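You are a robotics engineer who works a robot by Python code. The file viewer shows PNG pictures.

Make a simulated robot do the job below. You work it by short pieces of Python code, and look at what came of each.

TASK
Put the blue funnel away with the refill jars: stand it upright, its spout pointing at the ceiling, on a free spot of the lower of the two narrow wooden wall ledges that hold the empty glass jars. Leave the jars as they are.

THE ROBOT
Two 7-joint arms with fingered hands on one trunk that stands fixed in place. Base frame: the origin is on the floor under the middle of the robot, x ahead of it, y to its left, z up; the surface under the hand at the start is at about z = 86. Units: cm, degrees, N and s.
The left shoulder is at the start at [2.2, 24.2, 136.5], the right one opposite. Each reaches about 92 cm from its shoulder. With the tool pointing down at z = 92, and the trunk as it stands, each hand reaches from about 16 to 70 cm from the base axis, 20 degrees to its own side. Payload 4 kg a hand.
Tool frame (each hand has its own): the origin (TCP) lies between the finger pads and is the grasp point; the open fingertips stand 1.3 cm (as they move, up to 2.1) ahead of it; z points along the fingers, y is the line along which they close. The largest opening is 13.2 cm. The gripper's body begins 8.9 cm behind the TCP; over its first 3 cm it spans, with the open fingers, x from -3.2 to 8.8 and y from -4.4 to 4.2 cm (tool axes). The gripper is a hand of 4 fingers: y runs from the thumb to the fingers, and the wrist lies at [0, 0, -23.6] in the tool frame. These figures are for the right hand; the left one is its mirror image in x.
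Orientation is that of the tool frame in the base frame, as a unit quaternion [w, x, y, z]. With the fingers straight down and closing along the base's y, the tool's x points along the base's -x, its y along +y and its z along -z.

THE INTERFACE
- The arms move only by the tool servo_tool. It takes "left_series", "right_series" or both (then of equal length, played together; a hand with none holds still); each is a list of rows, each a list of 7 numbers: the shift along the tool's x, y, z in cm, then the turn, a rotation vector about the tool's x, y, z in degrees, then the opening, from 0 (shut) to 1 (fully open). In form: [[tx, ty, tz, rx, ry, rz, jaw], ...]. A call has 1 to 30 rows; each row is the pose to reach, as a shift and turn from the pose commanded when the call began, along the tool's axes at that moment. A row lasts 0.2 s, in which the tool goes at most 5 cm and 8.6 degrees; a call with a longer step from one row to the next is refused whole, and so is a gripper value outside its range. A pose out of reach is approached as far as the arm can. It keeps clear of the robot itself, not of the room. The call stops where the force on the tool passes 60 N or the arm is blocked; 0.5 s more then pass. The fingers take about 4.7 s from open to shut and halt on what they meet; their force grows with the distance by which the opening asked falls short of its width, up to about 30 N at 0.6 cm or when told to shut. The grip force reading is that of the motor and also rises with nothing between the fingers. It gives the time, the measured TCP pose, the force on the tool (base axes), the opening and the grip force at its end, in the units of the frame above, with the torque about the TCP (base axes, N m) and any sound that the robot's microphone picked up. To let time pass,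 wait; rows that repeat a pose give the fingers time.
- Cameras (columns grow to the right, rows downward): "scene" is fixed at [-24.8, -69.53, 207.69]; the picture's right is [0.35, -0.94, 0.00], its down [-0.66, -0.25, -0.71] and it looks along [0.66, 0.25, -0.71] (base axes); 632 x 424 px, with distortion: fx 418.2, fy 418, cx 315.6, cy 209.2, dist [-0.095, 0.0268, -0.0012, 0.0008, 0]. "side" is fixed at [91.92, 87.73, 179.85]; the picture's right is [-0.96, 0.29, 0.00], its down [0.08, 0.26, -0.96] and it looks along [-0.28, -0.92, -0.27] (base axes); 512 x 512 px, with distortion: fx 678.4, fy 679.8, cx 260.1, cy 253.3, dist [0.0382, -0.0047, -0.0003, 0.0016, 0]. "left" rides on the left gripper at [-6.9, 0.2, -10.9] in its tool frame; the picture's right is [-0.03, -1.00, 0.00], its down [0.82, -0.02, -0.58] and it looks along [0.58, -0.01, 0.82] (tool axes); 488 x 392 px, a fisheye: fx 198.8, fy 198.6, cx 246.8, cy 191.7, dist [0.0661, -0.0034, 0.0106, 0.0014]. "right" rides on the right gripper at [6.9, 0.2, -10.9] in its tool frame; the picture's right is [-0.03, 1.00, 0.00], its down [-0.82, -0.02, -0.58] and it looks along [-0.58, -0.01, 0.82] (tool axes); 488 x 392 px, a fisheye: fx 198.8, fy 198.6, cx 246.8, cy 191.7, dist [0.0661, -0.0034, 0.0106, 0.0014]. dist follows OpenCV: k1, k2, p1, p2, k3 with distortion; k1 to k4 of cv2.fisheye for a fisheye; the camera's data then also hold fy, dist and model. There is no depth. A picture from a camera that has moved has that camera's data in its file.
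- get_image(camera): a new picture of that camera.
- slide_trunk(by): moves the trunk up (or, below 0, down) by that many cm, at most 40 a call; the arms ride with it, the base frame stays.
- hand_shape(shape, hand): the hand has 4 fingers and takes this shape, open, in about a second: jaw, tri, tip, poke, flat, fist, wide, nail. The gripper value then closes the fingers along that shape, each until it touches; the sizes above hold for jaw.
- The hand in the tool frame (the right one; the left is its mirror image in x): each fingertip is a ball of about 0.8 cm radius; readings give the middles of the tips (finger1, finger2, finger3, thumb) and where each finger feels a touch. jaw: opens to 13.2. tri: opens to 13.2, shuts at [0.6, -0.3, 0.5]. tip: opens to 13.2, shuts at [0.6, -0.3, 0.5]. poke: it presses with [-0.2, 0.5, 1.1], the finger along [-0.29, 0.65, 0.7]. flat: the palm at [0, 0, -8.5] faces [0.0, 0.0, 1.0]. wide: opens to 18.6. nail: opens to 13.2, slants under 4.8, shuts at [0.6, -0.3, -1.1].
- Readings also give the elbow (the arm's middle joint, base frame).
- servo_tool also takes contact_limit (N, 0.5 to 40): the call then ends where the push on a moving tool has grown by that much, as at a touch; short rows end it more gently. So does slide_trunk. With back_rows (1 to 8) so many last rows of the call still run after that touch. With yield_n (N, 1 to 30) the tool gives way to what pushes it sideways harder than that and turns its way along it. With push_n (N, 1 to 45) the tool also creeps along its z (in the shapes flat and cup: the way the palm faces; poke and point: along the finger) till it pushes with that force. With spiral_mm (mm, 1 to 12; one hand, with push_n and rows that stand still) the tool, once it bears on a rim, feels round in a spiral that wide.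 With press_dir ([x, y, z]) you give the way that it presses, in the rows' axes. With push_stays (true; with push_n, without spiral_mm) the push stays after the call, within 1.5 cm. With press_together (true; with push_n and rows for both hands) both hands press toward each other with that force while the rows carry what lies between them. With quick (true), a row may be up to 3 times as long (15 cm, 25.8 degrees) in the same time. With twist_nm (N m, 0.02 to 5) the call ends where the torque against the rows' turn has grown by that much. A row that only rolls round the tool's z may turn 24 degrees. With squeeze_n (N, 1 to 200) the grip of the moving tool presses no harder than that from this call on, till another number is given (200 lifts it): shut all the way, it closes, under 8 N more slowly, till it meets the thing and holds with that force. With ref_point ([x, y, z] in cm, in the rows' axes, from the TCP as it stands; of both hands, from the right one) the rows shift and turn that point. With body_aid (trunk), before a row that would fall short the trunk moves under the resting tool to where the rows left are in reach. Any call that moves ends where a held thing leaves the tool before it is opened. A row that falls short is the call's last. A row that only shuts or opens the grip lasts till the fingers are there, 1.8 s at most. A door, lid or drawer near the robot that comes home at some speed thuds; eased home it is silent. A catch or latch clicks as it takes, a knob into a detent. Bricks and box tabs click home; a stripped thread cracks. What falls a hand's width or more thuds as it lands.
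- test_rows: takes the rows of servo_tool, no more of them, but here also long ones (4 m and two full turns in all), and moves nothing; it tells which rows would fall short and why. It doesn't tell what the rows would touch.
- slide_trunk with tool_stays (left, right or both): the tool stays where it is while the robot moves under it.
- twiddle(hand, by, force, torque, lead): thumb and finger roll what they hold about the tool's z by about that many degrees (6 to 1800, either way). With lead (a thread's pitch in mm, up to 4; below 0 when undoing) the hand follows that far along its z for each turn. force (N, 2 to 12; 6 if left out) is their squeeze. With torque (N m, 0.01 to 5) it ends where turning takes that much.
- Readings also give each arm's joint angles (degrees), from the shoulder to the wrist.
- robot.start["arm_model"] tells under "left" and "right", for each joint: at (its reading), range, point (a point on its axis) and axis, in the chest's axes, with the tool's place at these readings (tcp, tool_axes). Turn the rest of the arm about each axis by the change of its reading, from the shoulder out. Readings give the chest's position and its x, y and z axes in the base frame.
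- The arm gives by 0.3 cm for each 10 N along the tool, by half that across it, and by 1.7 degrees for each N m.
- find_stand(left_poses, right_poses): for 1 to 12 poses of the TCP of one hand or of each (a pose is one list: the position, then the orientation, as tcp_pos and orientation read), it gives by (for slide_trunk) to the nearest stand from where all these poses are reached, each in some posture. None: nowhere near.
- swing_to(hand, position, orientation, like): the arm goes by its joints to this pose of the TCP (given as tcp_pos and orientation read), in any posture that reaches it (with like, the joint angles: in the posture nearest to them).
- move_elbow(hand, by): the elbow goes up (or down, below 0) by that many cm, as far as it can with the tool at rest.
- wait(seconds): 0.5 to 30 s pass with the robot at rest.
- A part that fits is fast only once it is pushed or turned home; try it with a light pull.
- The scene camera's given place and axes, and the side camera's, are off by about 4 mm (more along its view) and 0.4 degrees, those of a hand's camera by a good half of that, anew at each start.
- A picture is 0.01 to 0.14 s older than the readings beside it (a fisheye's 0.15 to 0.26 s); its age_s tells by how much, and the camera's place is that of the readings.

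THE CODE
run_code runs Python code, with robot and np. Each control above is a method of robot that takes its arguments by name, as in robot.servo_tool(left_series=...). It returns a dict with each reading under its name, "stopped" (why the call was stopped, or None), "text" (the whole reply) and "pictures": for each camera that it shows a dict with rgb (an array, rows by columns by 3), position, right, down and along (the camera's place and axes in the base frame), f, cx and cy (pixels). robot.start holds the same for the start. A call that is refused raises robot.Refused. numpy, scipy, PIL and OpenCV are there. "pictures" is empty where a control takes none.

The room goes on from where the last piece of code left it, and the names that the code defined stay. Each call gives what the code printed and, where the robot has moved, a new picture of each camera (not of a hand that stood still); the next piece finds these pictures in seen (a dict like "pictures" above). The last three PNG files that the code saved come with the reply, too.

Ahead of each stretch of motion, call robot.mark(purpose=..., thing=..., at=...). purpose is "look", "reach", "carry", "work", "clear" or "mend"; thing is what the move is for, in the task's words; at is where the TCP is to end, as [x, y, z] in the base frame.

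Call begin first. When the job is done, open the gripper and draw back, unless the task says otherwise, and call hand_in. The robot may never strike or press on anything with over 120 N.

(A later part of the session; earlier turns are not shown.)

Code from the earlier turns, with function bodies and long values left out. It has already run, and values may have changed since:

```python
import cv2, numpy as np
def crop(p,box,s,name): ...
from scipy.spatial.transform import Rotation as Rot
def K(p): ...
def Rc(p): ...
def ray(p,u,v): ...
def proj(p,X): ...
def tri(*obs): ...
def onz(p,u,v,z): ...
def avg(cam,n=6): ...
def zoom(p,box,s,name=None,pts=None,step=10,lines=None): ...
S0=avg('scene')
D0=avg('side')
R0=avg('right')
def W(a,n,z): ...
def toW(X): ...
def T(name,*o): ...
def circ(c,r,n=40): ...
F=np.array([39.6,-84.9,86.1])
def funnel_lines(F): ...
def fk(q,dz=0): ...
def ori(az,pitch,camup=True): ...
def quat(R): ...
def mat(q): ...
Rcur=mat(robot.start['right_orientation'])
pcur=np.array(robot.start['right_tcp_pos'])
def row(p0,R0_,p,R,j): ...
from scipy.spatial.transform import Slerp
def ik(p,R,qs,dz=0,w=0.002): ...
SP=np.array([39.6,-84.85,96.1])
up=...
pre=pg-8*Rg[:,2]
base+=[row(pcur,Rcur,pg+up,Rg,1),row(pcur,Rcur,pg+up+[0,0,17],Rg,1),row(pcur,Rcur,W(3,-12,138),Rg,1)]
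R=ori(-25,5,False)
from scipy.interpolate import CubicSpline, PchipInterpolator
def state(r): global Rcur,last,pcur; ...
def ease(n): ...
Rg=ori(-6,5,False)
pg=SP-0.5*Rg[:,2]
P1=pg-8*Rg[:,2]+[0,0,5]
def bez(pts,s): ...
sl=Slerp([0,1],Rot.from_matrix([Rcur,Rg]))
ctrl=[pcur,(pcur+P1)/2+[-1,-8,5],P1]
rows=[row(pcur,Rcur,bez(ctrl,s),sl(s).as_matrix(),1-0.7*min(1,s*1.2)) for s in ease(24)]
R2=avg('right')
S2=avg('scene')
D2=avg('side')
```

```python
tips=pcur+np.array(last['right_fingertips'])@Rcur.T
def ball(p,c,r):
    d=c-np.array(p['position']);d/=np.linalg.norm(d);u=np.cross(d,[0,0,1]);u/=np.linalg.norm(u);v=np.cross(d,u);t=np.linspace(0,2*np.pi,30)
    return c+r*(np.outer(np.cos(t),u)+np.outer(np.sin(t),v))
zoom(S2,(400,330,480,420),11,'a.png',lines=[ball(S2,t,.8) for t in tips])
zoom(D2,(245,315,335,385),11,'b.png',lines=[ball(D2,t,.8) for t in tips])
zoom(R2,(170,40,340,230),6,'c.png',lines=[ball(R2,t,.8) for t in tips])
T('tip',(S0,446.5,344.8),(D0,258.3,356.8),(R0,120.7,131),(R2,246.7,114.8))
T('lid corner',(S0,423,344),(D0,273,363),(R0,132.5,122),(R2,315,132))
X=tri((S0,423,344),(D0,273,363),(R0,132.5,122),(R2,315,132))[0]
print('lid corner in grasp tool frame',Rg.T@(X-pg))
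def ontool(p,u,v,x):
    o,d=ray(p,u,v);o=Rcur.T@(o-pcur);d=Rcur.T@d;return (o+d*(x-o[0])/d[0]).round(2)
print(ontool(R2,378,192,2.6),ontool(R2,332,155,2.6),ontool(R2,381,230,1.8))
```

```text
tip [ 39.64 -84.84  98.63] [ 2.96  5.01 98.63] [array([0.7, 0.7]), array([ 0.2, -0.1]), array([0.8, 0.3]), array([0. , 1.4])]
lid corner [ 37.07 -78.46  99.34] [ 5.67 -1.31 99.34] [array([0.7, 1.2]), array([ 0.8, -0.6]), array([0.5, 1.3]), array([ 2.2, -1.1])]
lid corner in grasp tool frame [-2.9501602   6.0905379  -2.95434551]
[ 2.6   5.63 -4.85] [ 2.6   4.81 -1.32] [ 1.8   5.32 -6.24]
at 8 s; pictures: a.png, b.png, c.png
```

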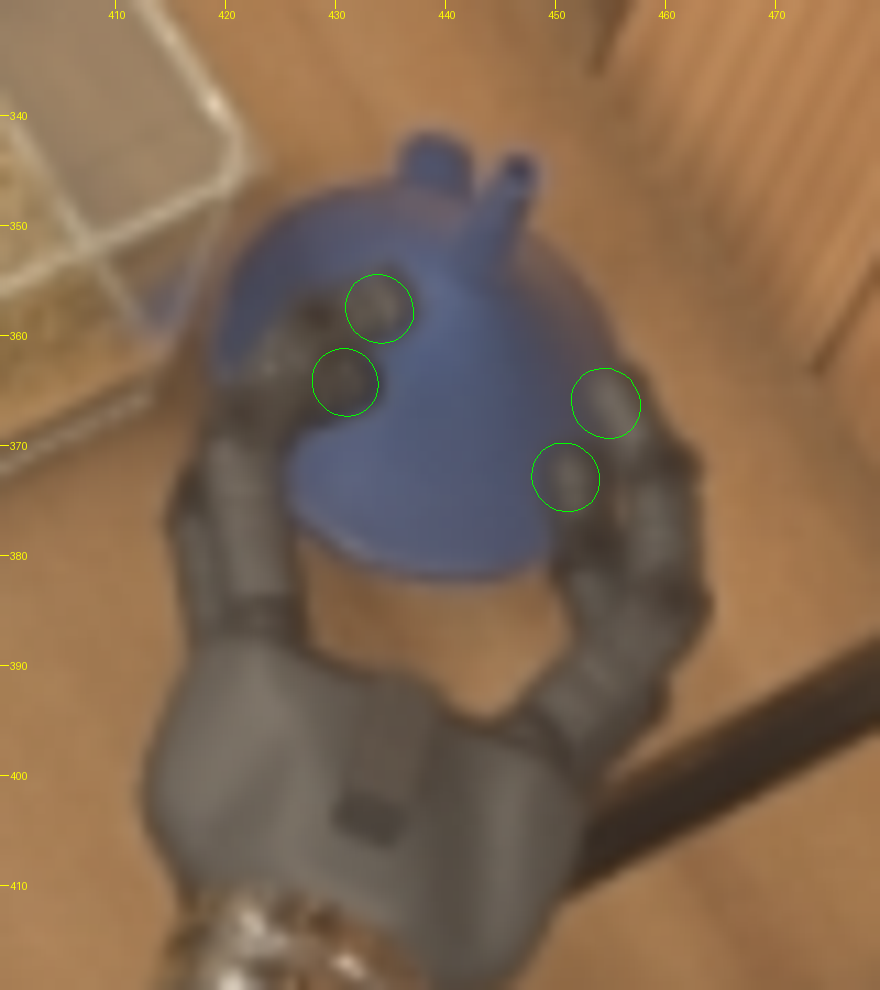

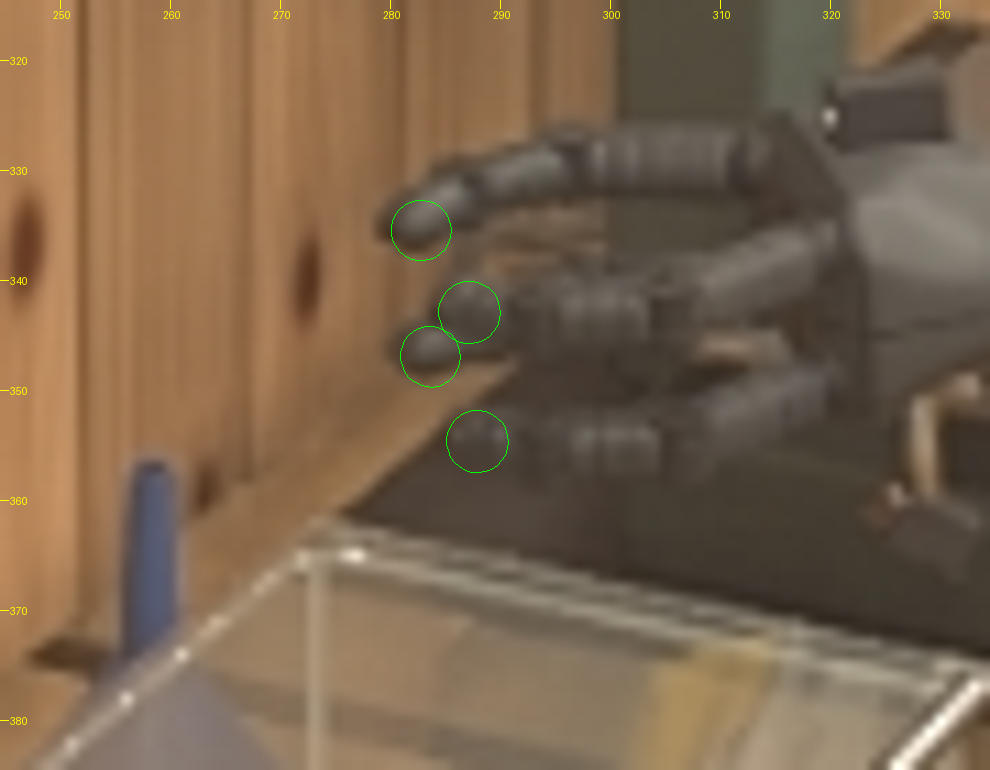

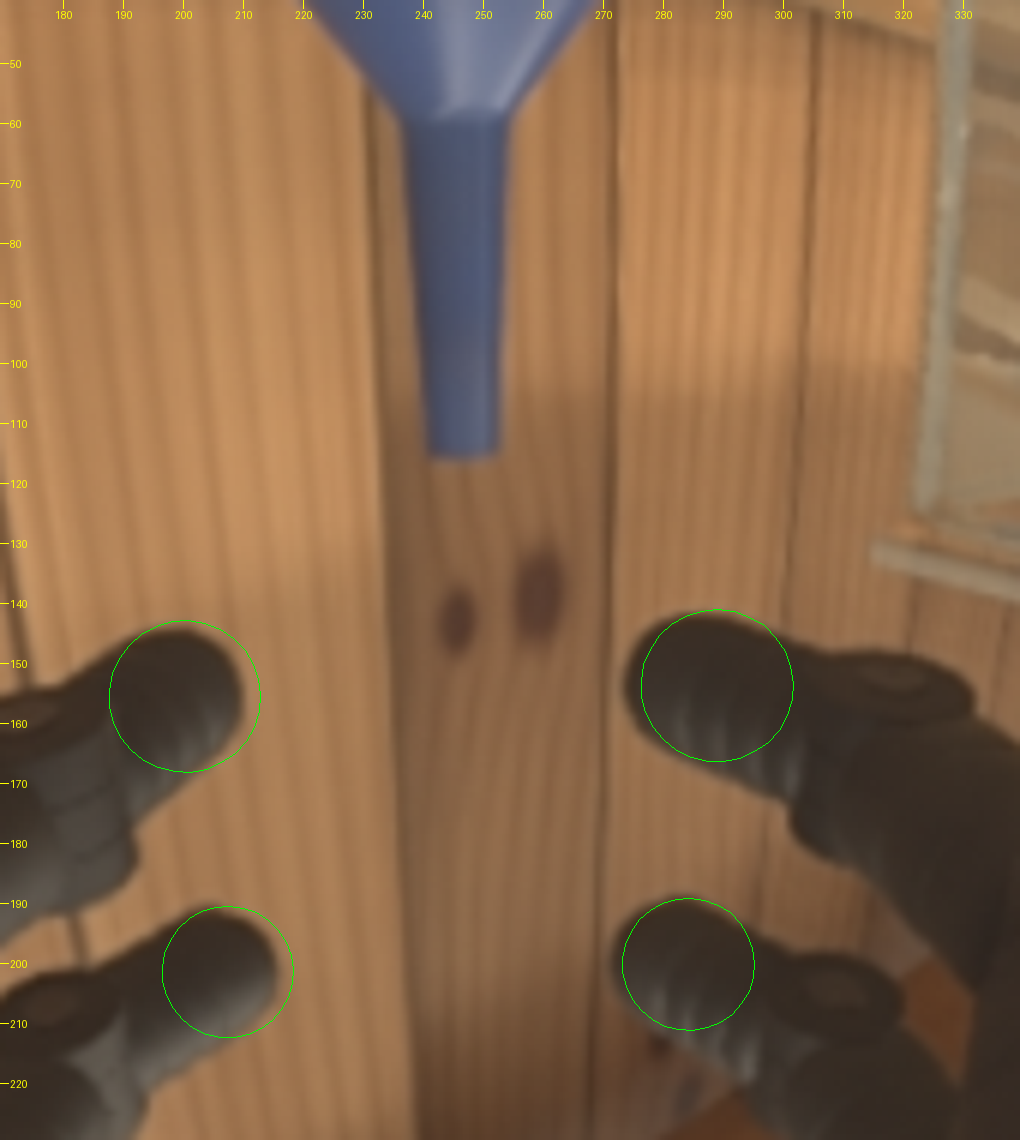

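```python
SP=np.array([39.55,-84.65,95.95]);Rg=ori(-2,4,False);pg=SP-0.45*Rg[:,2]
robot.mark(purpose='reach',thing='blue funnel',at=list(pg))
sl=Slerp([0,1],Rot.from_matrix([Rcur,Rg]))
ctrl=[pcur,pg-3*Rg[:,2]+[0,-0.3,0.8],pg]
rows=[row(pcur,Rcur,bez(ctrl,s),sl(s).as_matrix(),0.3-0.09*min(1,s*2)) for s in ease(10)]
state(robot.servo_tool(right_series=rows,contact_limit=6))
R3=avg('right');S3=avg('scene');D3=avg('side')
tips=pcur+np.array(last['right_fingertips'])@Rcur.T
zoom(S3,(400,320,480,400),11,'a.png',lines=[ball(S3,t,.8) for t in tips])
zoom(D3,(230,335,310,410),11,'b.png',lines=[ball(D3,t,.8) for t in tips])
zoom(R3,(150,60,440,260),4,'c.png',lines=[ball(R3,t,.8) for t in tips],step=20)
```

```text
stopped None
time: 12.6
right_tcp_pos: [39.12, -84.5, 96.05]
right_orientation: [0.68, 0.015, 0.733, -0.012]
right_force: [-0.5, -1.1, 0.4]
right_wrist_torque: [0.0, -0.02, -0.03]
right_opening: 2.82
right_gripper_force: 0.1
right_shape: jaw
right_fingertips: [[1.82, 2.27, 0.44], [-1.83, 2.21, 0.5], [-1.84, -2.16, 0.52], [1.77, -2.16, 0.54]]
right_joint angles: [169.4, 124.4, -135.3, 45.9, -43.9, 57.3, -3.7]
right_elbow: [1.13, -54.81, 103.22]
right joints allow a turn about the tool's z of: [180.0, -160.0]
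trunk travel left (down, up): [-44.1, 31.5]
chest position: [1.36, -0.01, 121.35]
chest axes: [[0.9986, 0.0, -0.0526], [0.0, 1.0, 0.0], [0.0526, 0.0, 0.9986]]
W [ 2.84  4.4  96.05] elbow [ -2.96 -43.46 103.22]
at 13 s; pictures: scene, right, side, a.png, b.png, c.png
```

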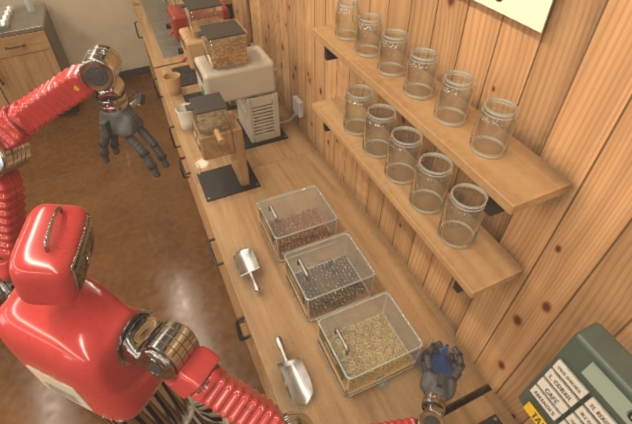

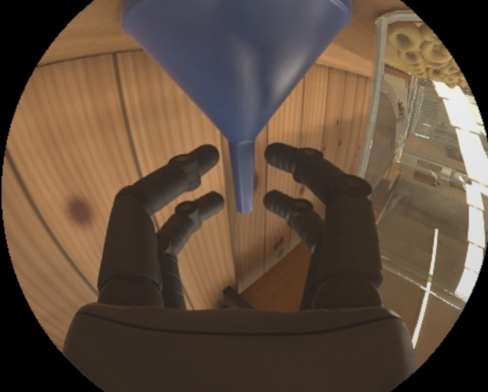

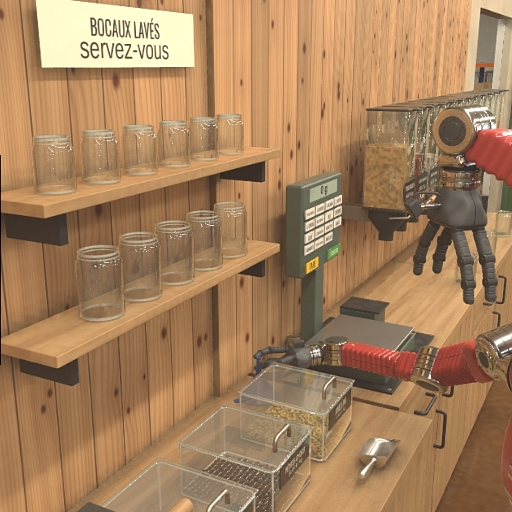

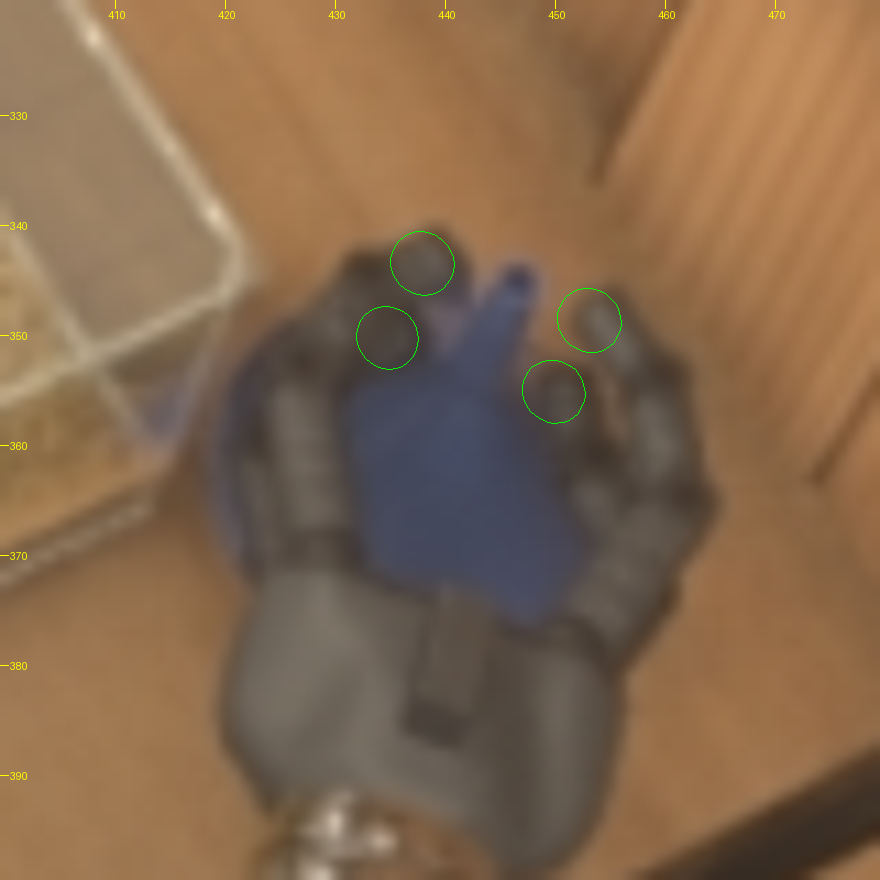

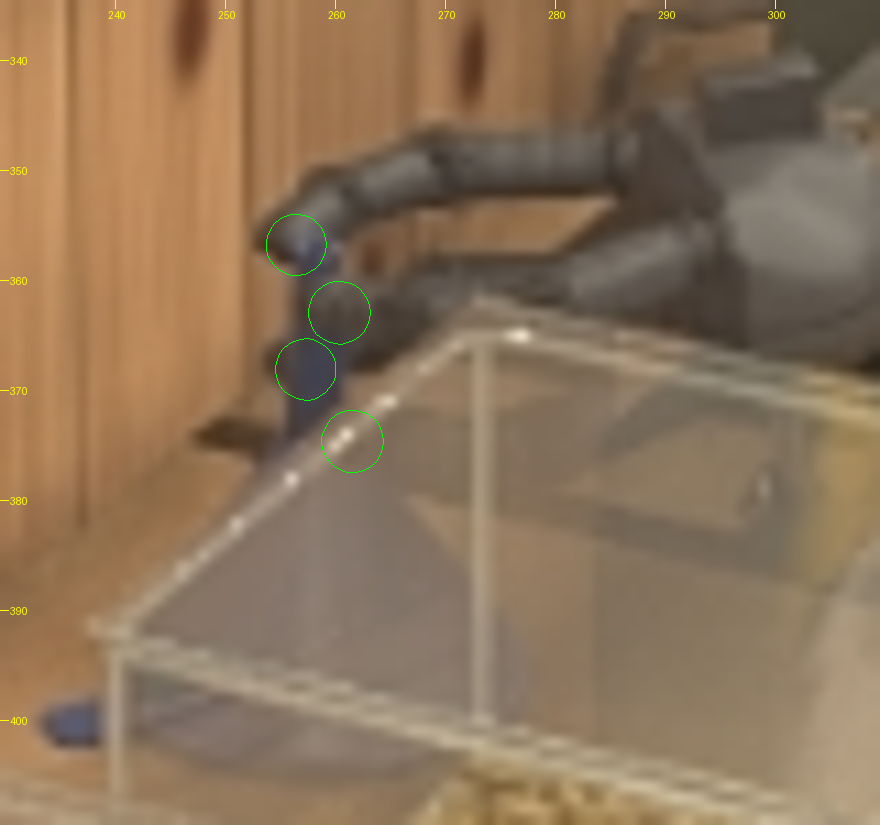

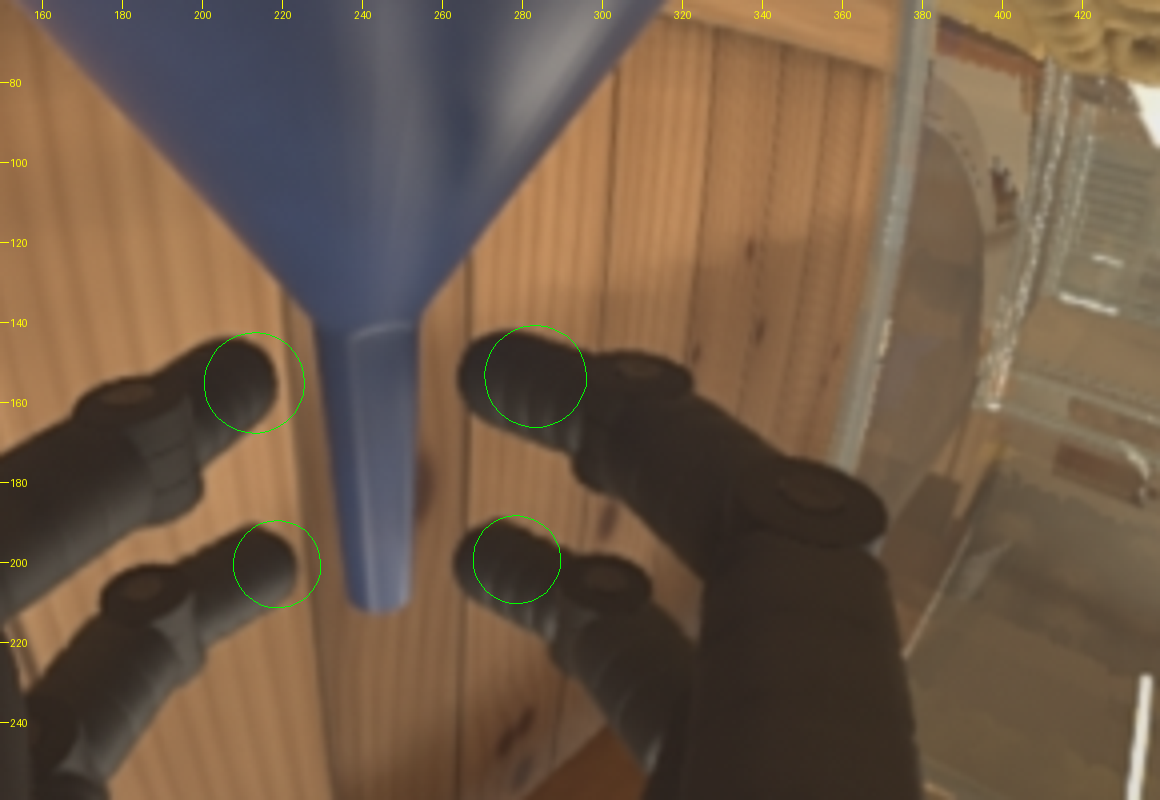

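```python
state(robot.servo_tool(right_series=[[0,0,0,0,0,0,0]]*2,squeeze_n=7))
R4=avg('right');S4=avg('scene');D4=avg('side')
zoom(S4,(400,320,480,400),9,'a.png')
zoom(D4,(230,335,310,410),9,'b.png')
zoom(R4,(100,0,400,260),4,'c.png',step=20)
```

```text
stopped None
time: 14.0
right_tcp_pos: [39.11, -84.5, 96.05]
right_orientation: [0.679, 0.015, 0.733, -0.012]
right_force: [0.8, 0.6, 0.8]
right_mean force: [0.05, 0.07, 0.05]
right_wrist_torque: [0.0, 0.02, -0.02]
right_opening: 1.12
right_gripper_force: 7.1
right_shape: jaw
right_fingertips: [[1.83, 1.52, 0.49], [-1.8, 1.46, 0.37], [-1.8, -1.23, 0.46], [1.74, -1.42, 0.41]]
right_touch: [[1.87, 1.03, 0.55], [-1.8, 0.8, 0.5], [-1.83, -0.69, 0.41], [1.97, -0.83, 0.69]]
right_joint angles: [169.3, 124.4, -135.3, 46.1, -43.9, 57.2, -3.6]
right_elbow: [1.13, -54.81, 103.22]
right joints allow a turn about the tool's z of: [180.0, -160.0]
trunk travel left (down, up): [-44.1, 31.5]
chest position: [1.37, -0.0, 121.35]
chest axes: [[0.9986, 0.0, -0.0526], [0.0, 1.0, 0.0], [0.0526, 0.0, 0.9986]]
W [ 2.83  4.4  96.05] elbow [ -2.96 -43.46 103.22]
at 14 s; pictures: scene, right, side, a.png, b.png, c.png
```

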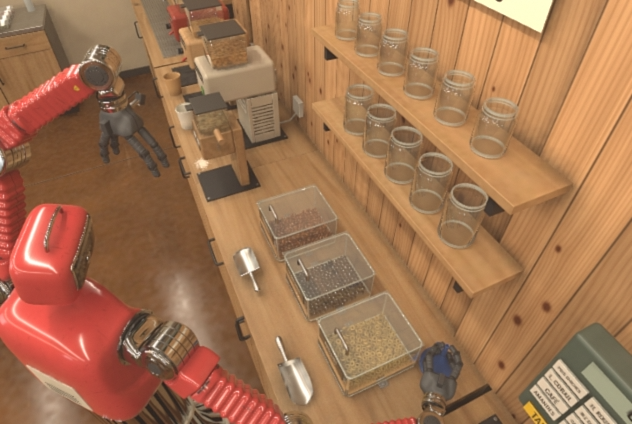

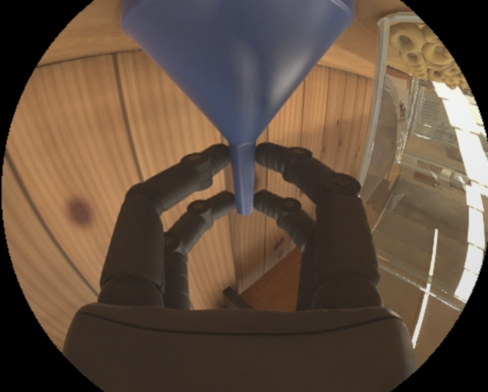

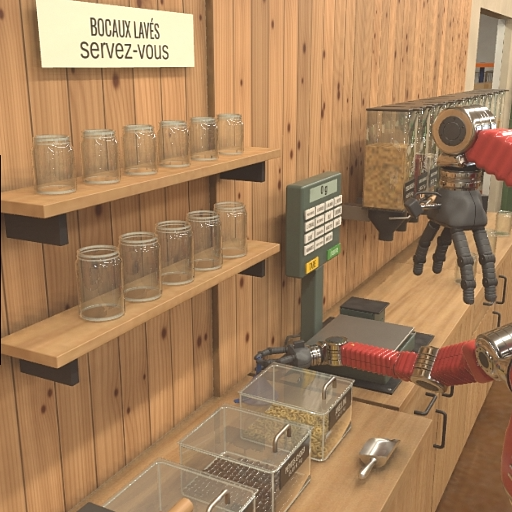

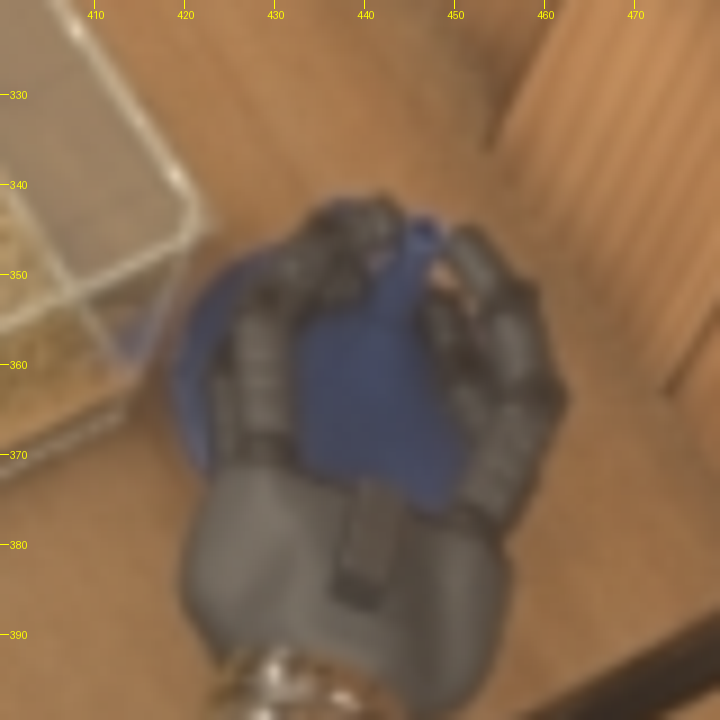

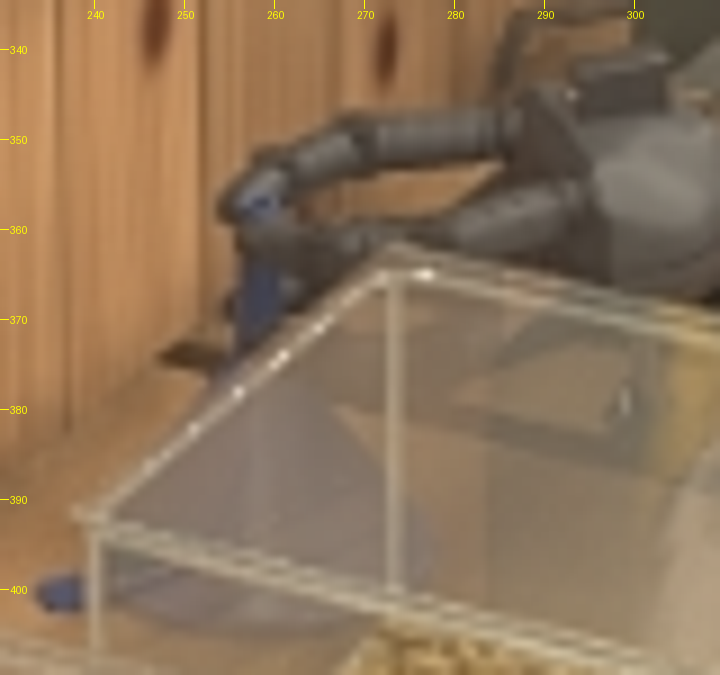

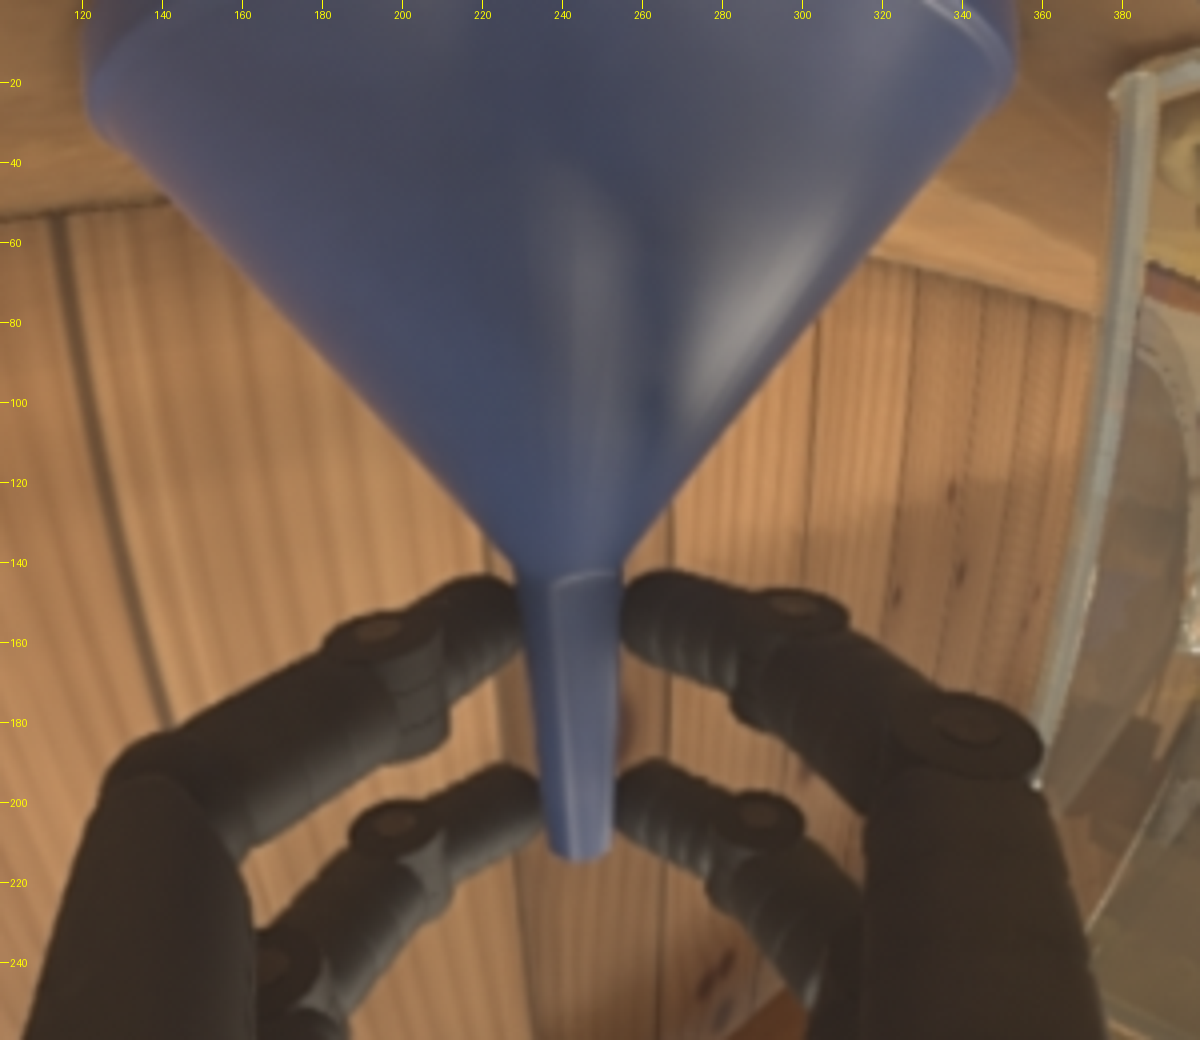

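```python
Rgrasp=Rcur.copy();pgrasp=pcur.copy()
def spline(pts):
    pts=np.array(pts);d=np.r_[0,np.cumsum(np.linalg.norm(np.diff(pts,axis=0),axis=1))];return PchipInterpolator(d/d[-1],pts),d[-1]
Rp=Rot.from_euler('z',-8,degrees=True).as_matrix()@Rcur
goal=W(4.8,7.8,142.2)-.45*Rp[:,2]
sp,L=spline([pcur,W(1.9,4.4,101),W(0.3,1.5,111),W(-0.5,-9.5,122),W(-0.5,-11,135),W(0,-9.5,145)])
sl=Slerp([0,1],Rot.from_matrix([Rcur,Rp]))
rows=[row(pcur,Rcur,sp(s),sl(np.clip((s-.15)/.85,0,1)).as_matrix(),0) for s in ease(26)]
t=robot.test_rows(right_series=rows+[row(pcur,Rcur,goal+[0,0,2],Rp,0),row(pcur,Rcur,goal,Rp,0)])['text'];print(L,t)
if t.startswith('every'):
    robot.mark(purpose='carry',thing='blue funnel',at=list(goal))
    state(robot.servo_tool(right_series=rows))
    R5=avg('right');S5=avg('scene');D5=avg('side')
    Fc=pcur+.45*Rcur[:,2]-[0,0,9.95]
    zoom(S5,(370,170,530,330),6,'a.png',lines=funnel_lines(Fc))
    zoom(D5,(205,170,365,290),6,'b.png',lines=funnel_lines(Fc))
    zoom(R5,(0,0,488,392),3,'c.png',step=20)
```

```text
54.35802080542365 every row is in reach
right fingertips at the last pose, as now bent (base frame): [[42.7, -84.0, 140.6], [42.9, -84.2, 144.2], [42.4, -86.8, 144.1], [42.2, -86.9, 140.6]]
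stopped None
time: 19.5
right_tcp_pos: [26.82, -76.68, 145.01]
right_orientation: [0.68, 0.063, 0.728, -0.059]
right_force: [-0.8, -0.1, 0.3]
right_wrist_torque: [0.02, -0.01, -0.01]
right_opening: 1.11
right_gripper_force: 6.9
right_shape: jaw
right_fingertips: [[1.83, 1.52, 0.49], [-1.77, 1.29, 0.45], [-1.8, -1.23, 0.46], [1.74, -1.42, 0.41]]
right_touch: [[1.9, 1.09, 0.51], [-1.83, 0.81, 0.48], [-1.86, -0.6, 0.4], [1.87, -0.75, 0.57]]
right_joint angles: [88.7, 122.4, -43.8, 84.4, -56.4, 52.8, 64.5]
right_elbow: [-13.68, -55.42, 124.54]
right joints allow a turn about the tool's z of: [160.0, -240.0]
trunk travel left (down, up): [-44.1, 31.5]
chest position: [1.38, 0.03, 121.25]
chest axes: [[0.9986, 0.0, -0.0527], [0.0, 1.0, 0.0001], [0.0527, -0.0001, 0.9986]]
W [ -0.31  -9.83 145.01] elbow [-13.85 -53.52 124.54]
at 20 s; pictures: scene, right, side, a.png, b.png, c.png
```

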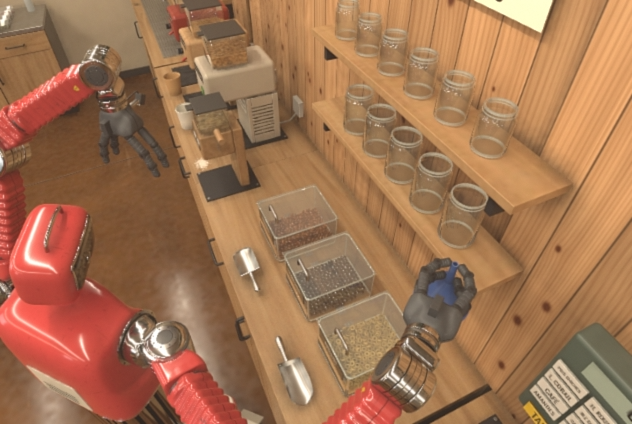

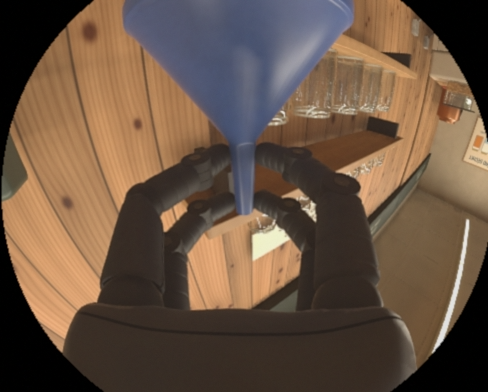

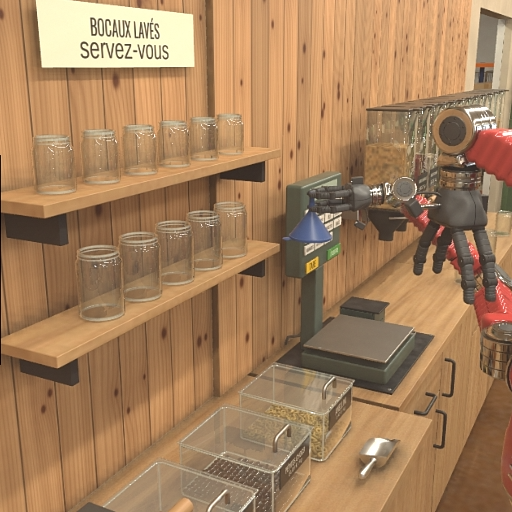

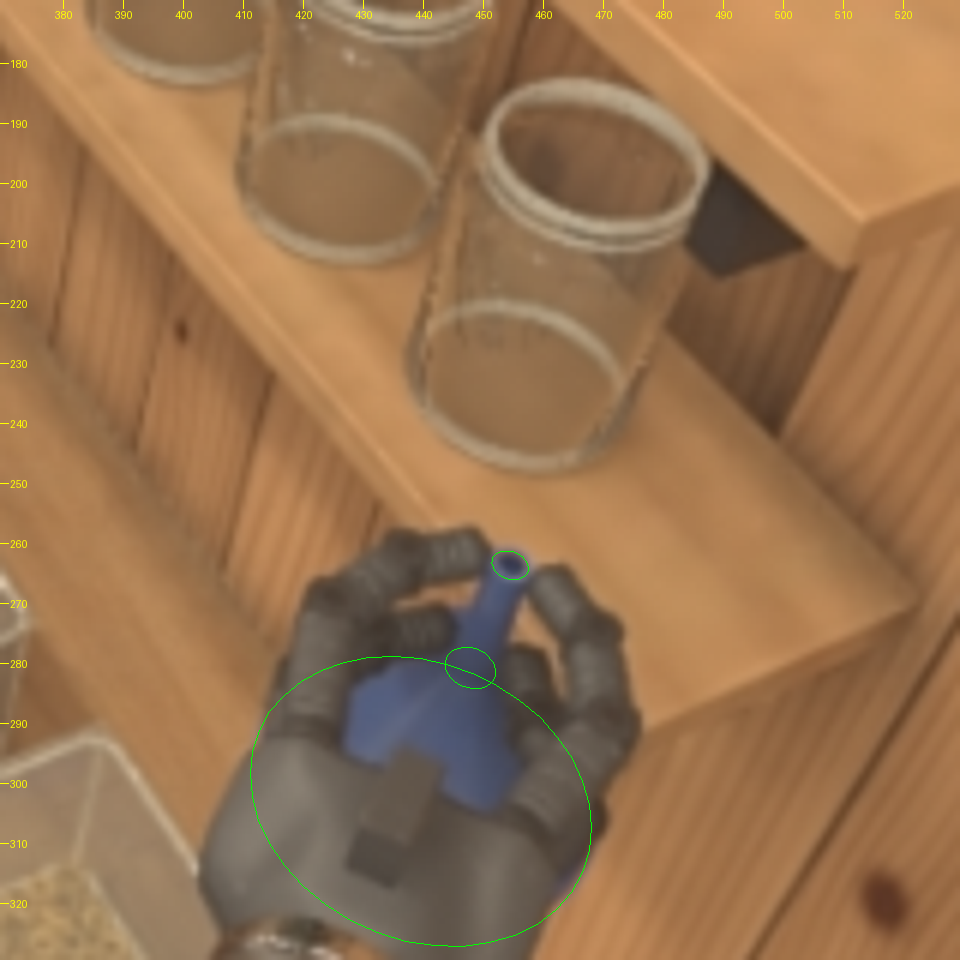

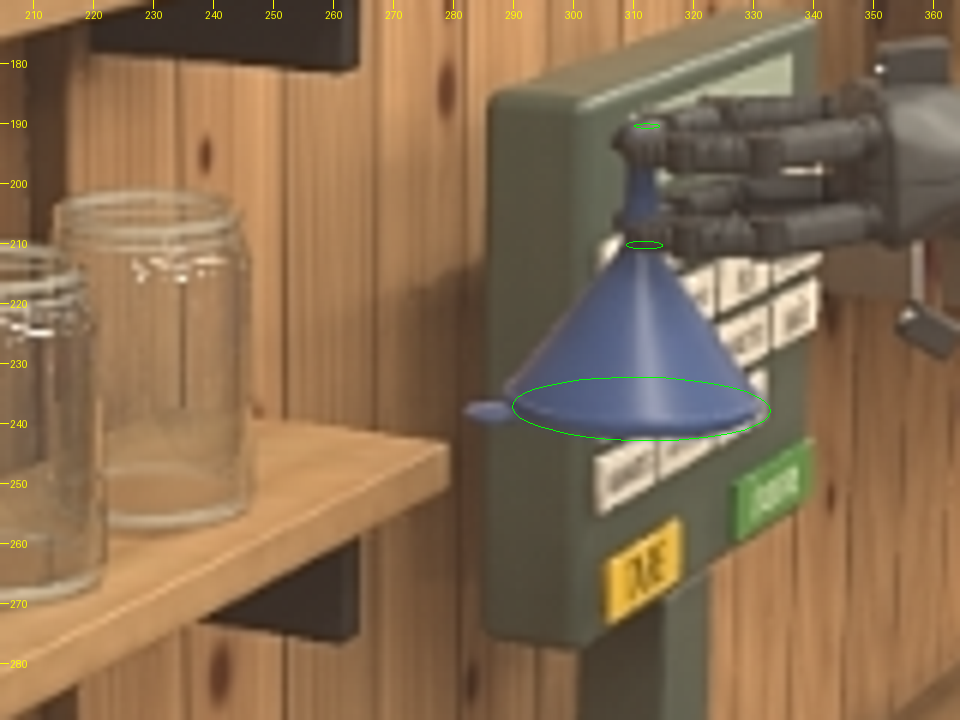

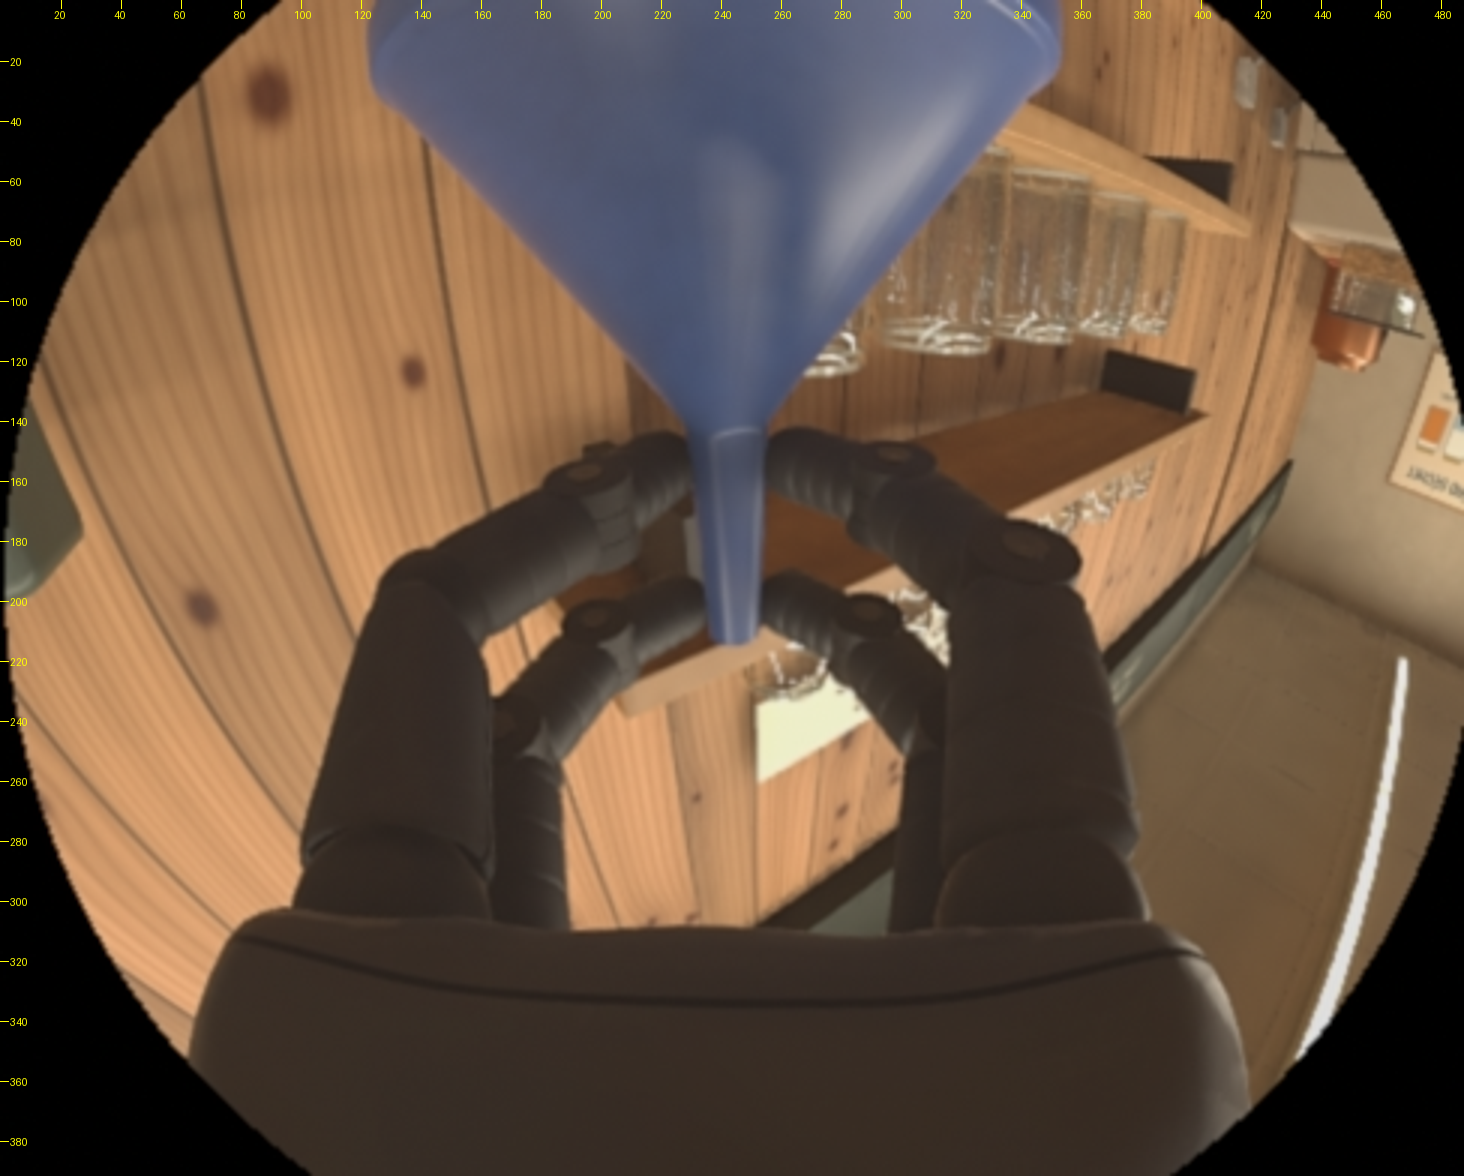

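```python
off=.45*Rp[:,2]
sp,L=spline([pcur,W(2.2,-1,144.6)-off,W(3.5,5,143.9)-off,W(4.3,7.8,143.1)-off])
rows=[row(pcur,Rcur,sp(s),Rp,0) for s in ease(14)]
robot.mark(purpose='carry',thing='blue funnel',at=list(goal))
state(robot.servo_tool(right_series=rows))
R6=avg('right');S6=avg('scene');D6=avg('side')
Fc=pcur+.45*Rcur[:,2]-[0,0,9.95];print(toW(Fc))
zoom(S6,(425,175,545,310),8,'a.png',lines=funnel_lines(Fc))
zoom(D6,(205,170,325,280),8,'b.png',lines=funnel_lines(Fc))
zoom(R6,(0,0,488,392),3,'c.png',step=20,lines=[circ(W(15.25,6.9,z),4.4) for z in (132.3,143)]+[circ(Fc+[0,0,.8],5.75)])
```

```text
stopped None
time: 22.8
right_tcp_pos: [42.01, -85.78, 143.18]
right_orientation: [0.677, 0.07, 0.73, -0.06]
right_force: [-0.1, 0.6, -0.8]
right_wrist_torque: [0.02, 0.01, 0.0]
right_opening: 1.11
right_gripper_force: 6.6
right_shape: jaw
right_fingertips: [[1.83, 1.52, 0.49], [-1.77, 1.29, 0.45], [-1.8, -1.23, 0.46], [1.74, -1.42, 0.41]]
right_touch: [[1.9, 1.01, 0.52], [-1.83, 0.78, 0.52], [-1.81, -0.69, 0.35], [1.97, -0.85, 0.61]]
right_joint angles: [39.4, 97.7, 4.7, 51.4, -63.7, 53.3, 51.8]
right_elbow: [2.94, -59.18, 127.28]
right joints allow a turn about the tool's z of: [130.0, -220.0]
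trunk travel left (down, up): [-44.1, 31.5]
chest position: [1.35, -0.03, 121.41]
chest axes: [[0.9986, 0.0, -0.0523], [0.0, 1.0, 0.0], [0.0523, 0.0, 0.9986]]
W [  3.97   7.35 143.18] elbow [ -4.78 -39.1  127.28]
[  4.22   7.72 133.2 ]
at 23 s; pictures: scene, right, side, a.png, b.png, c.png
```

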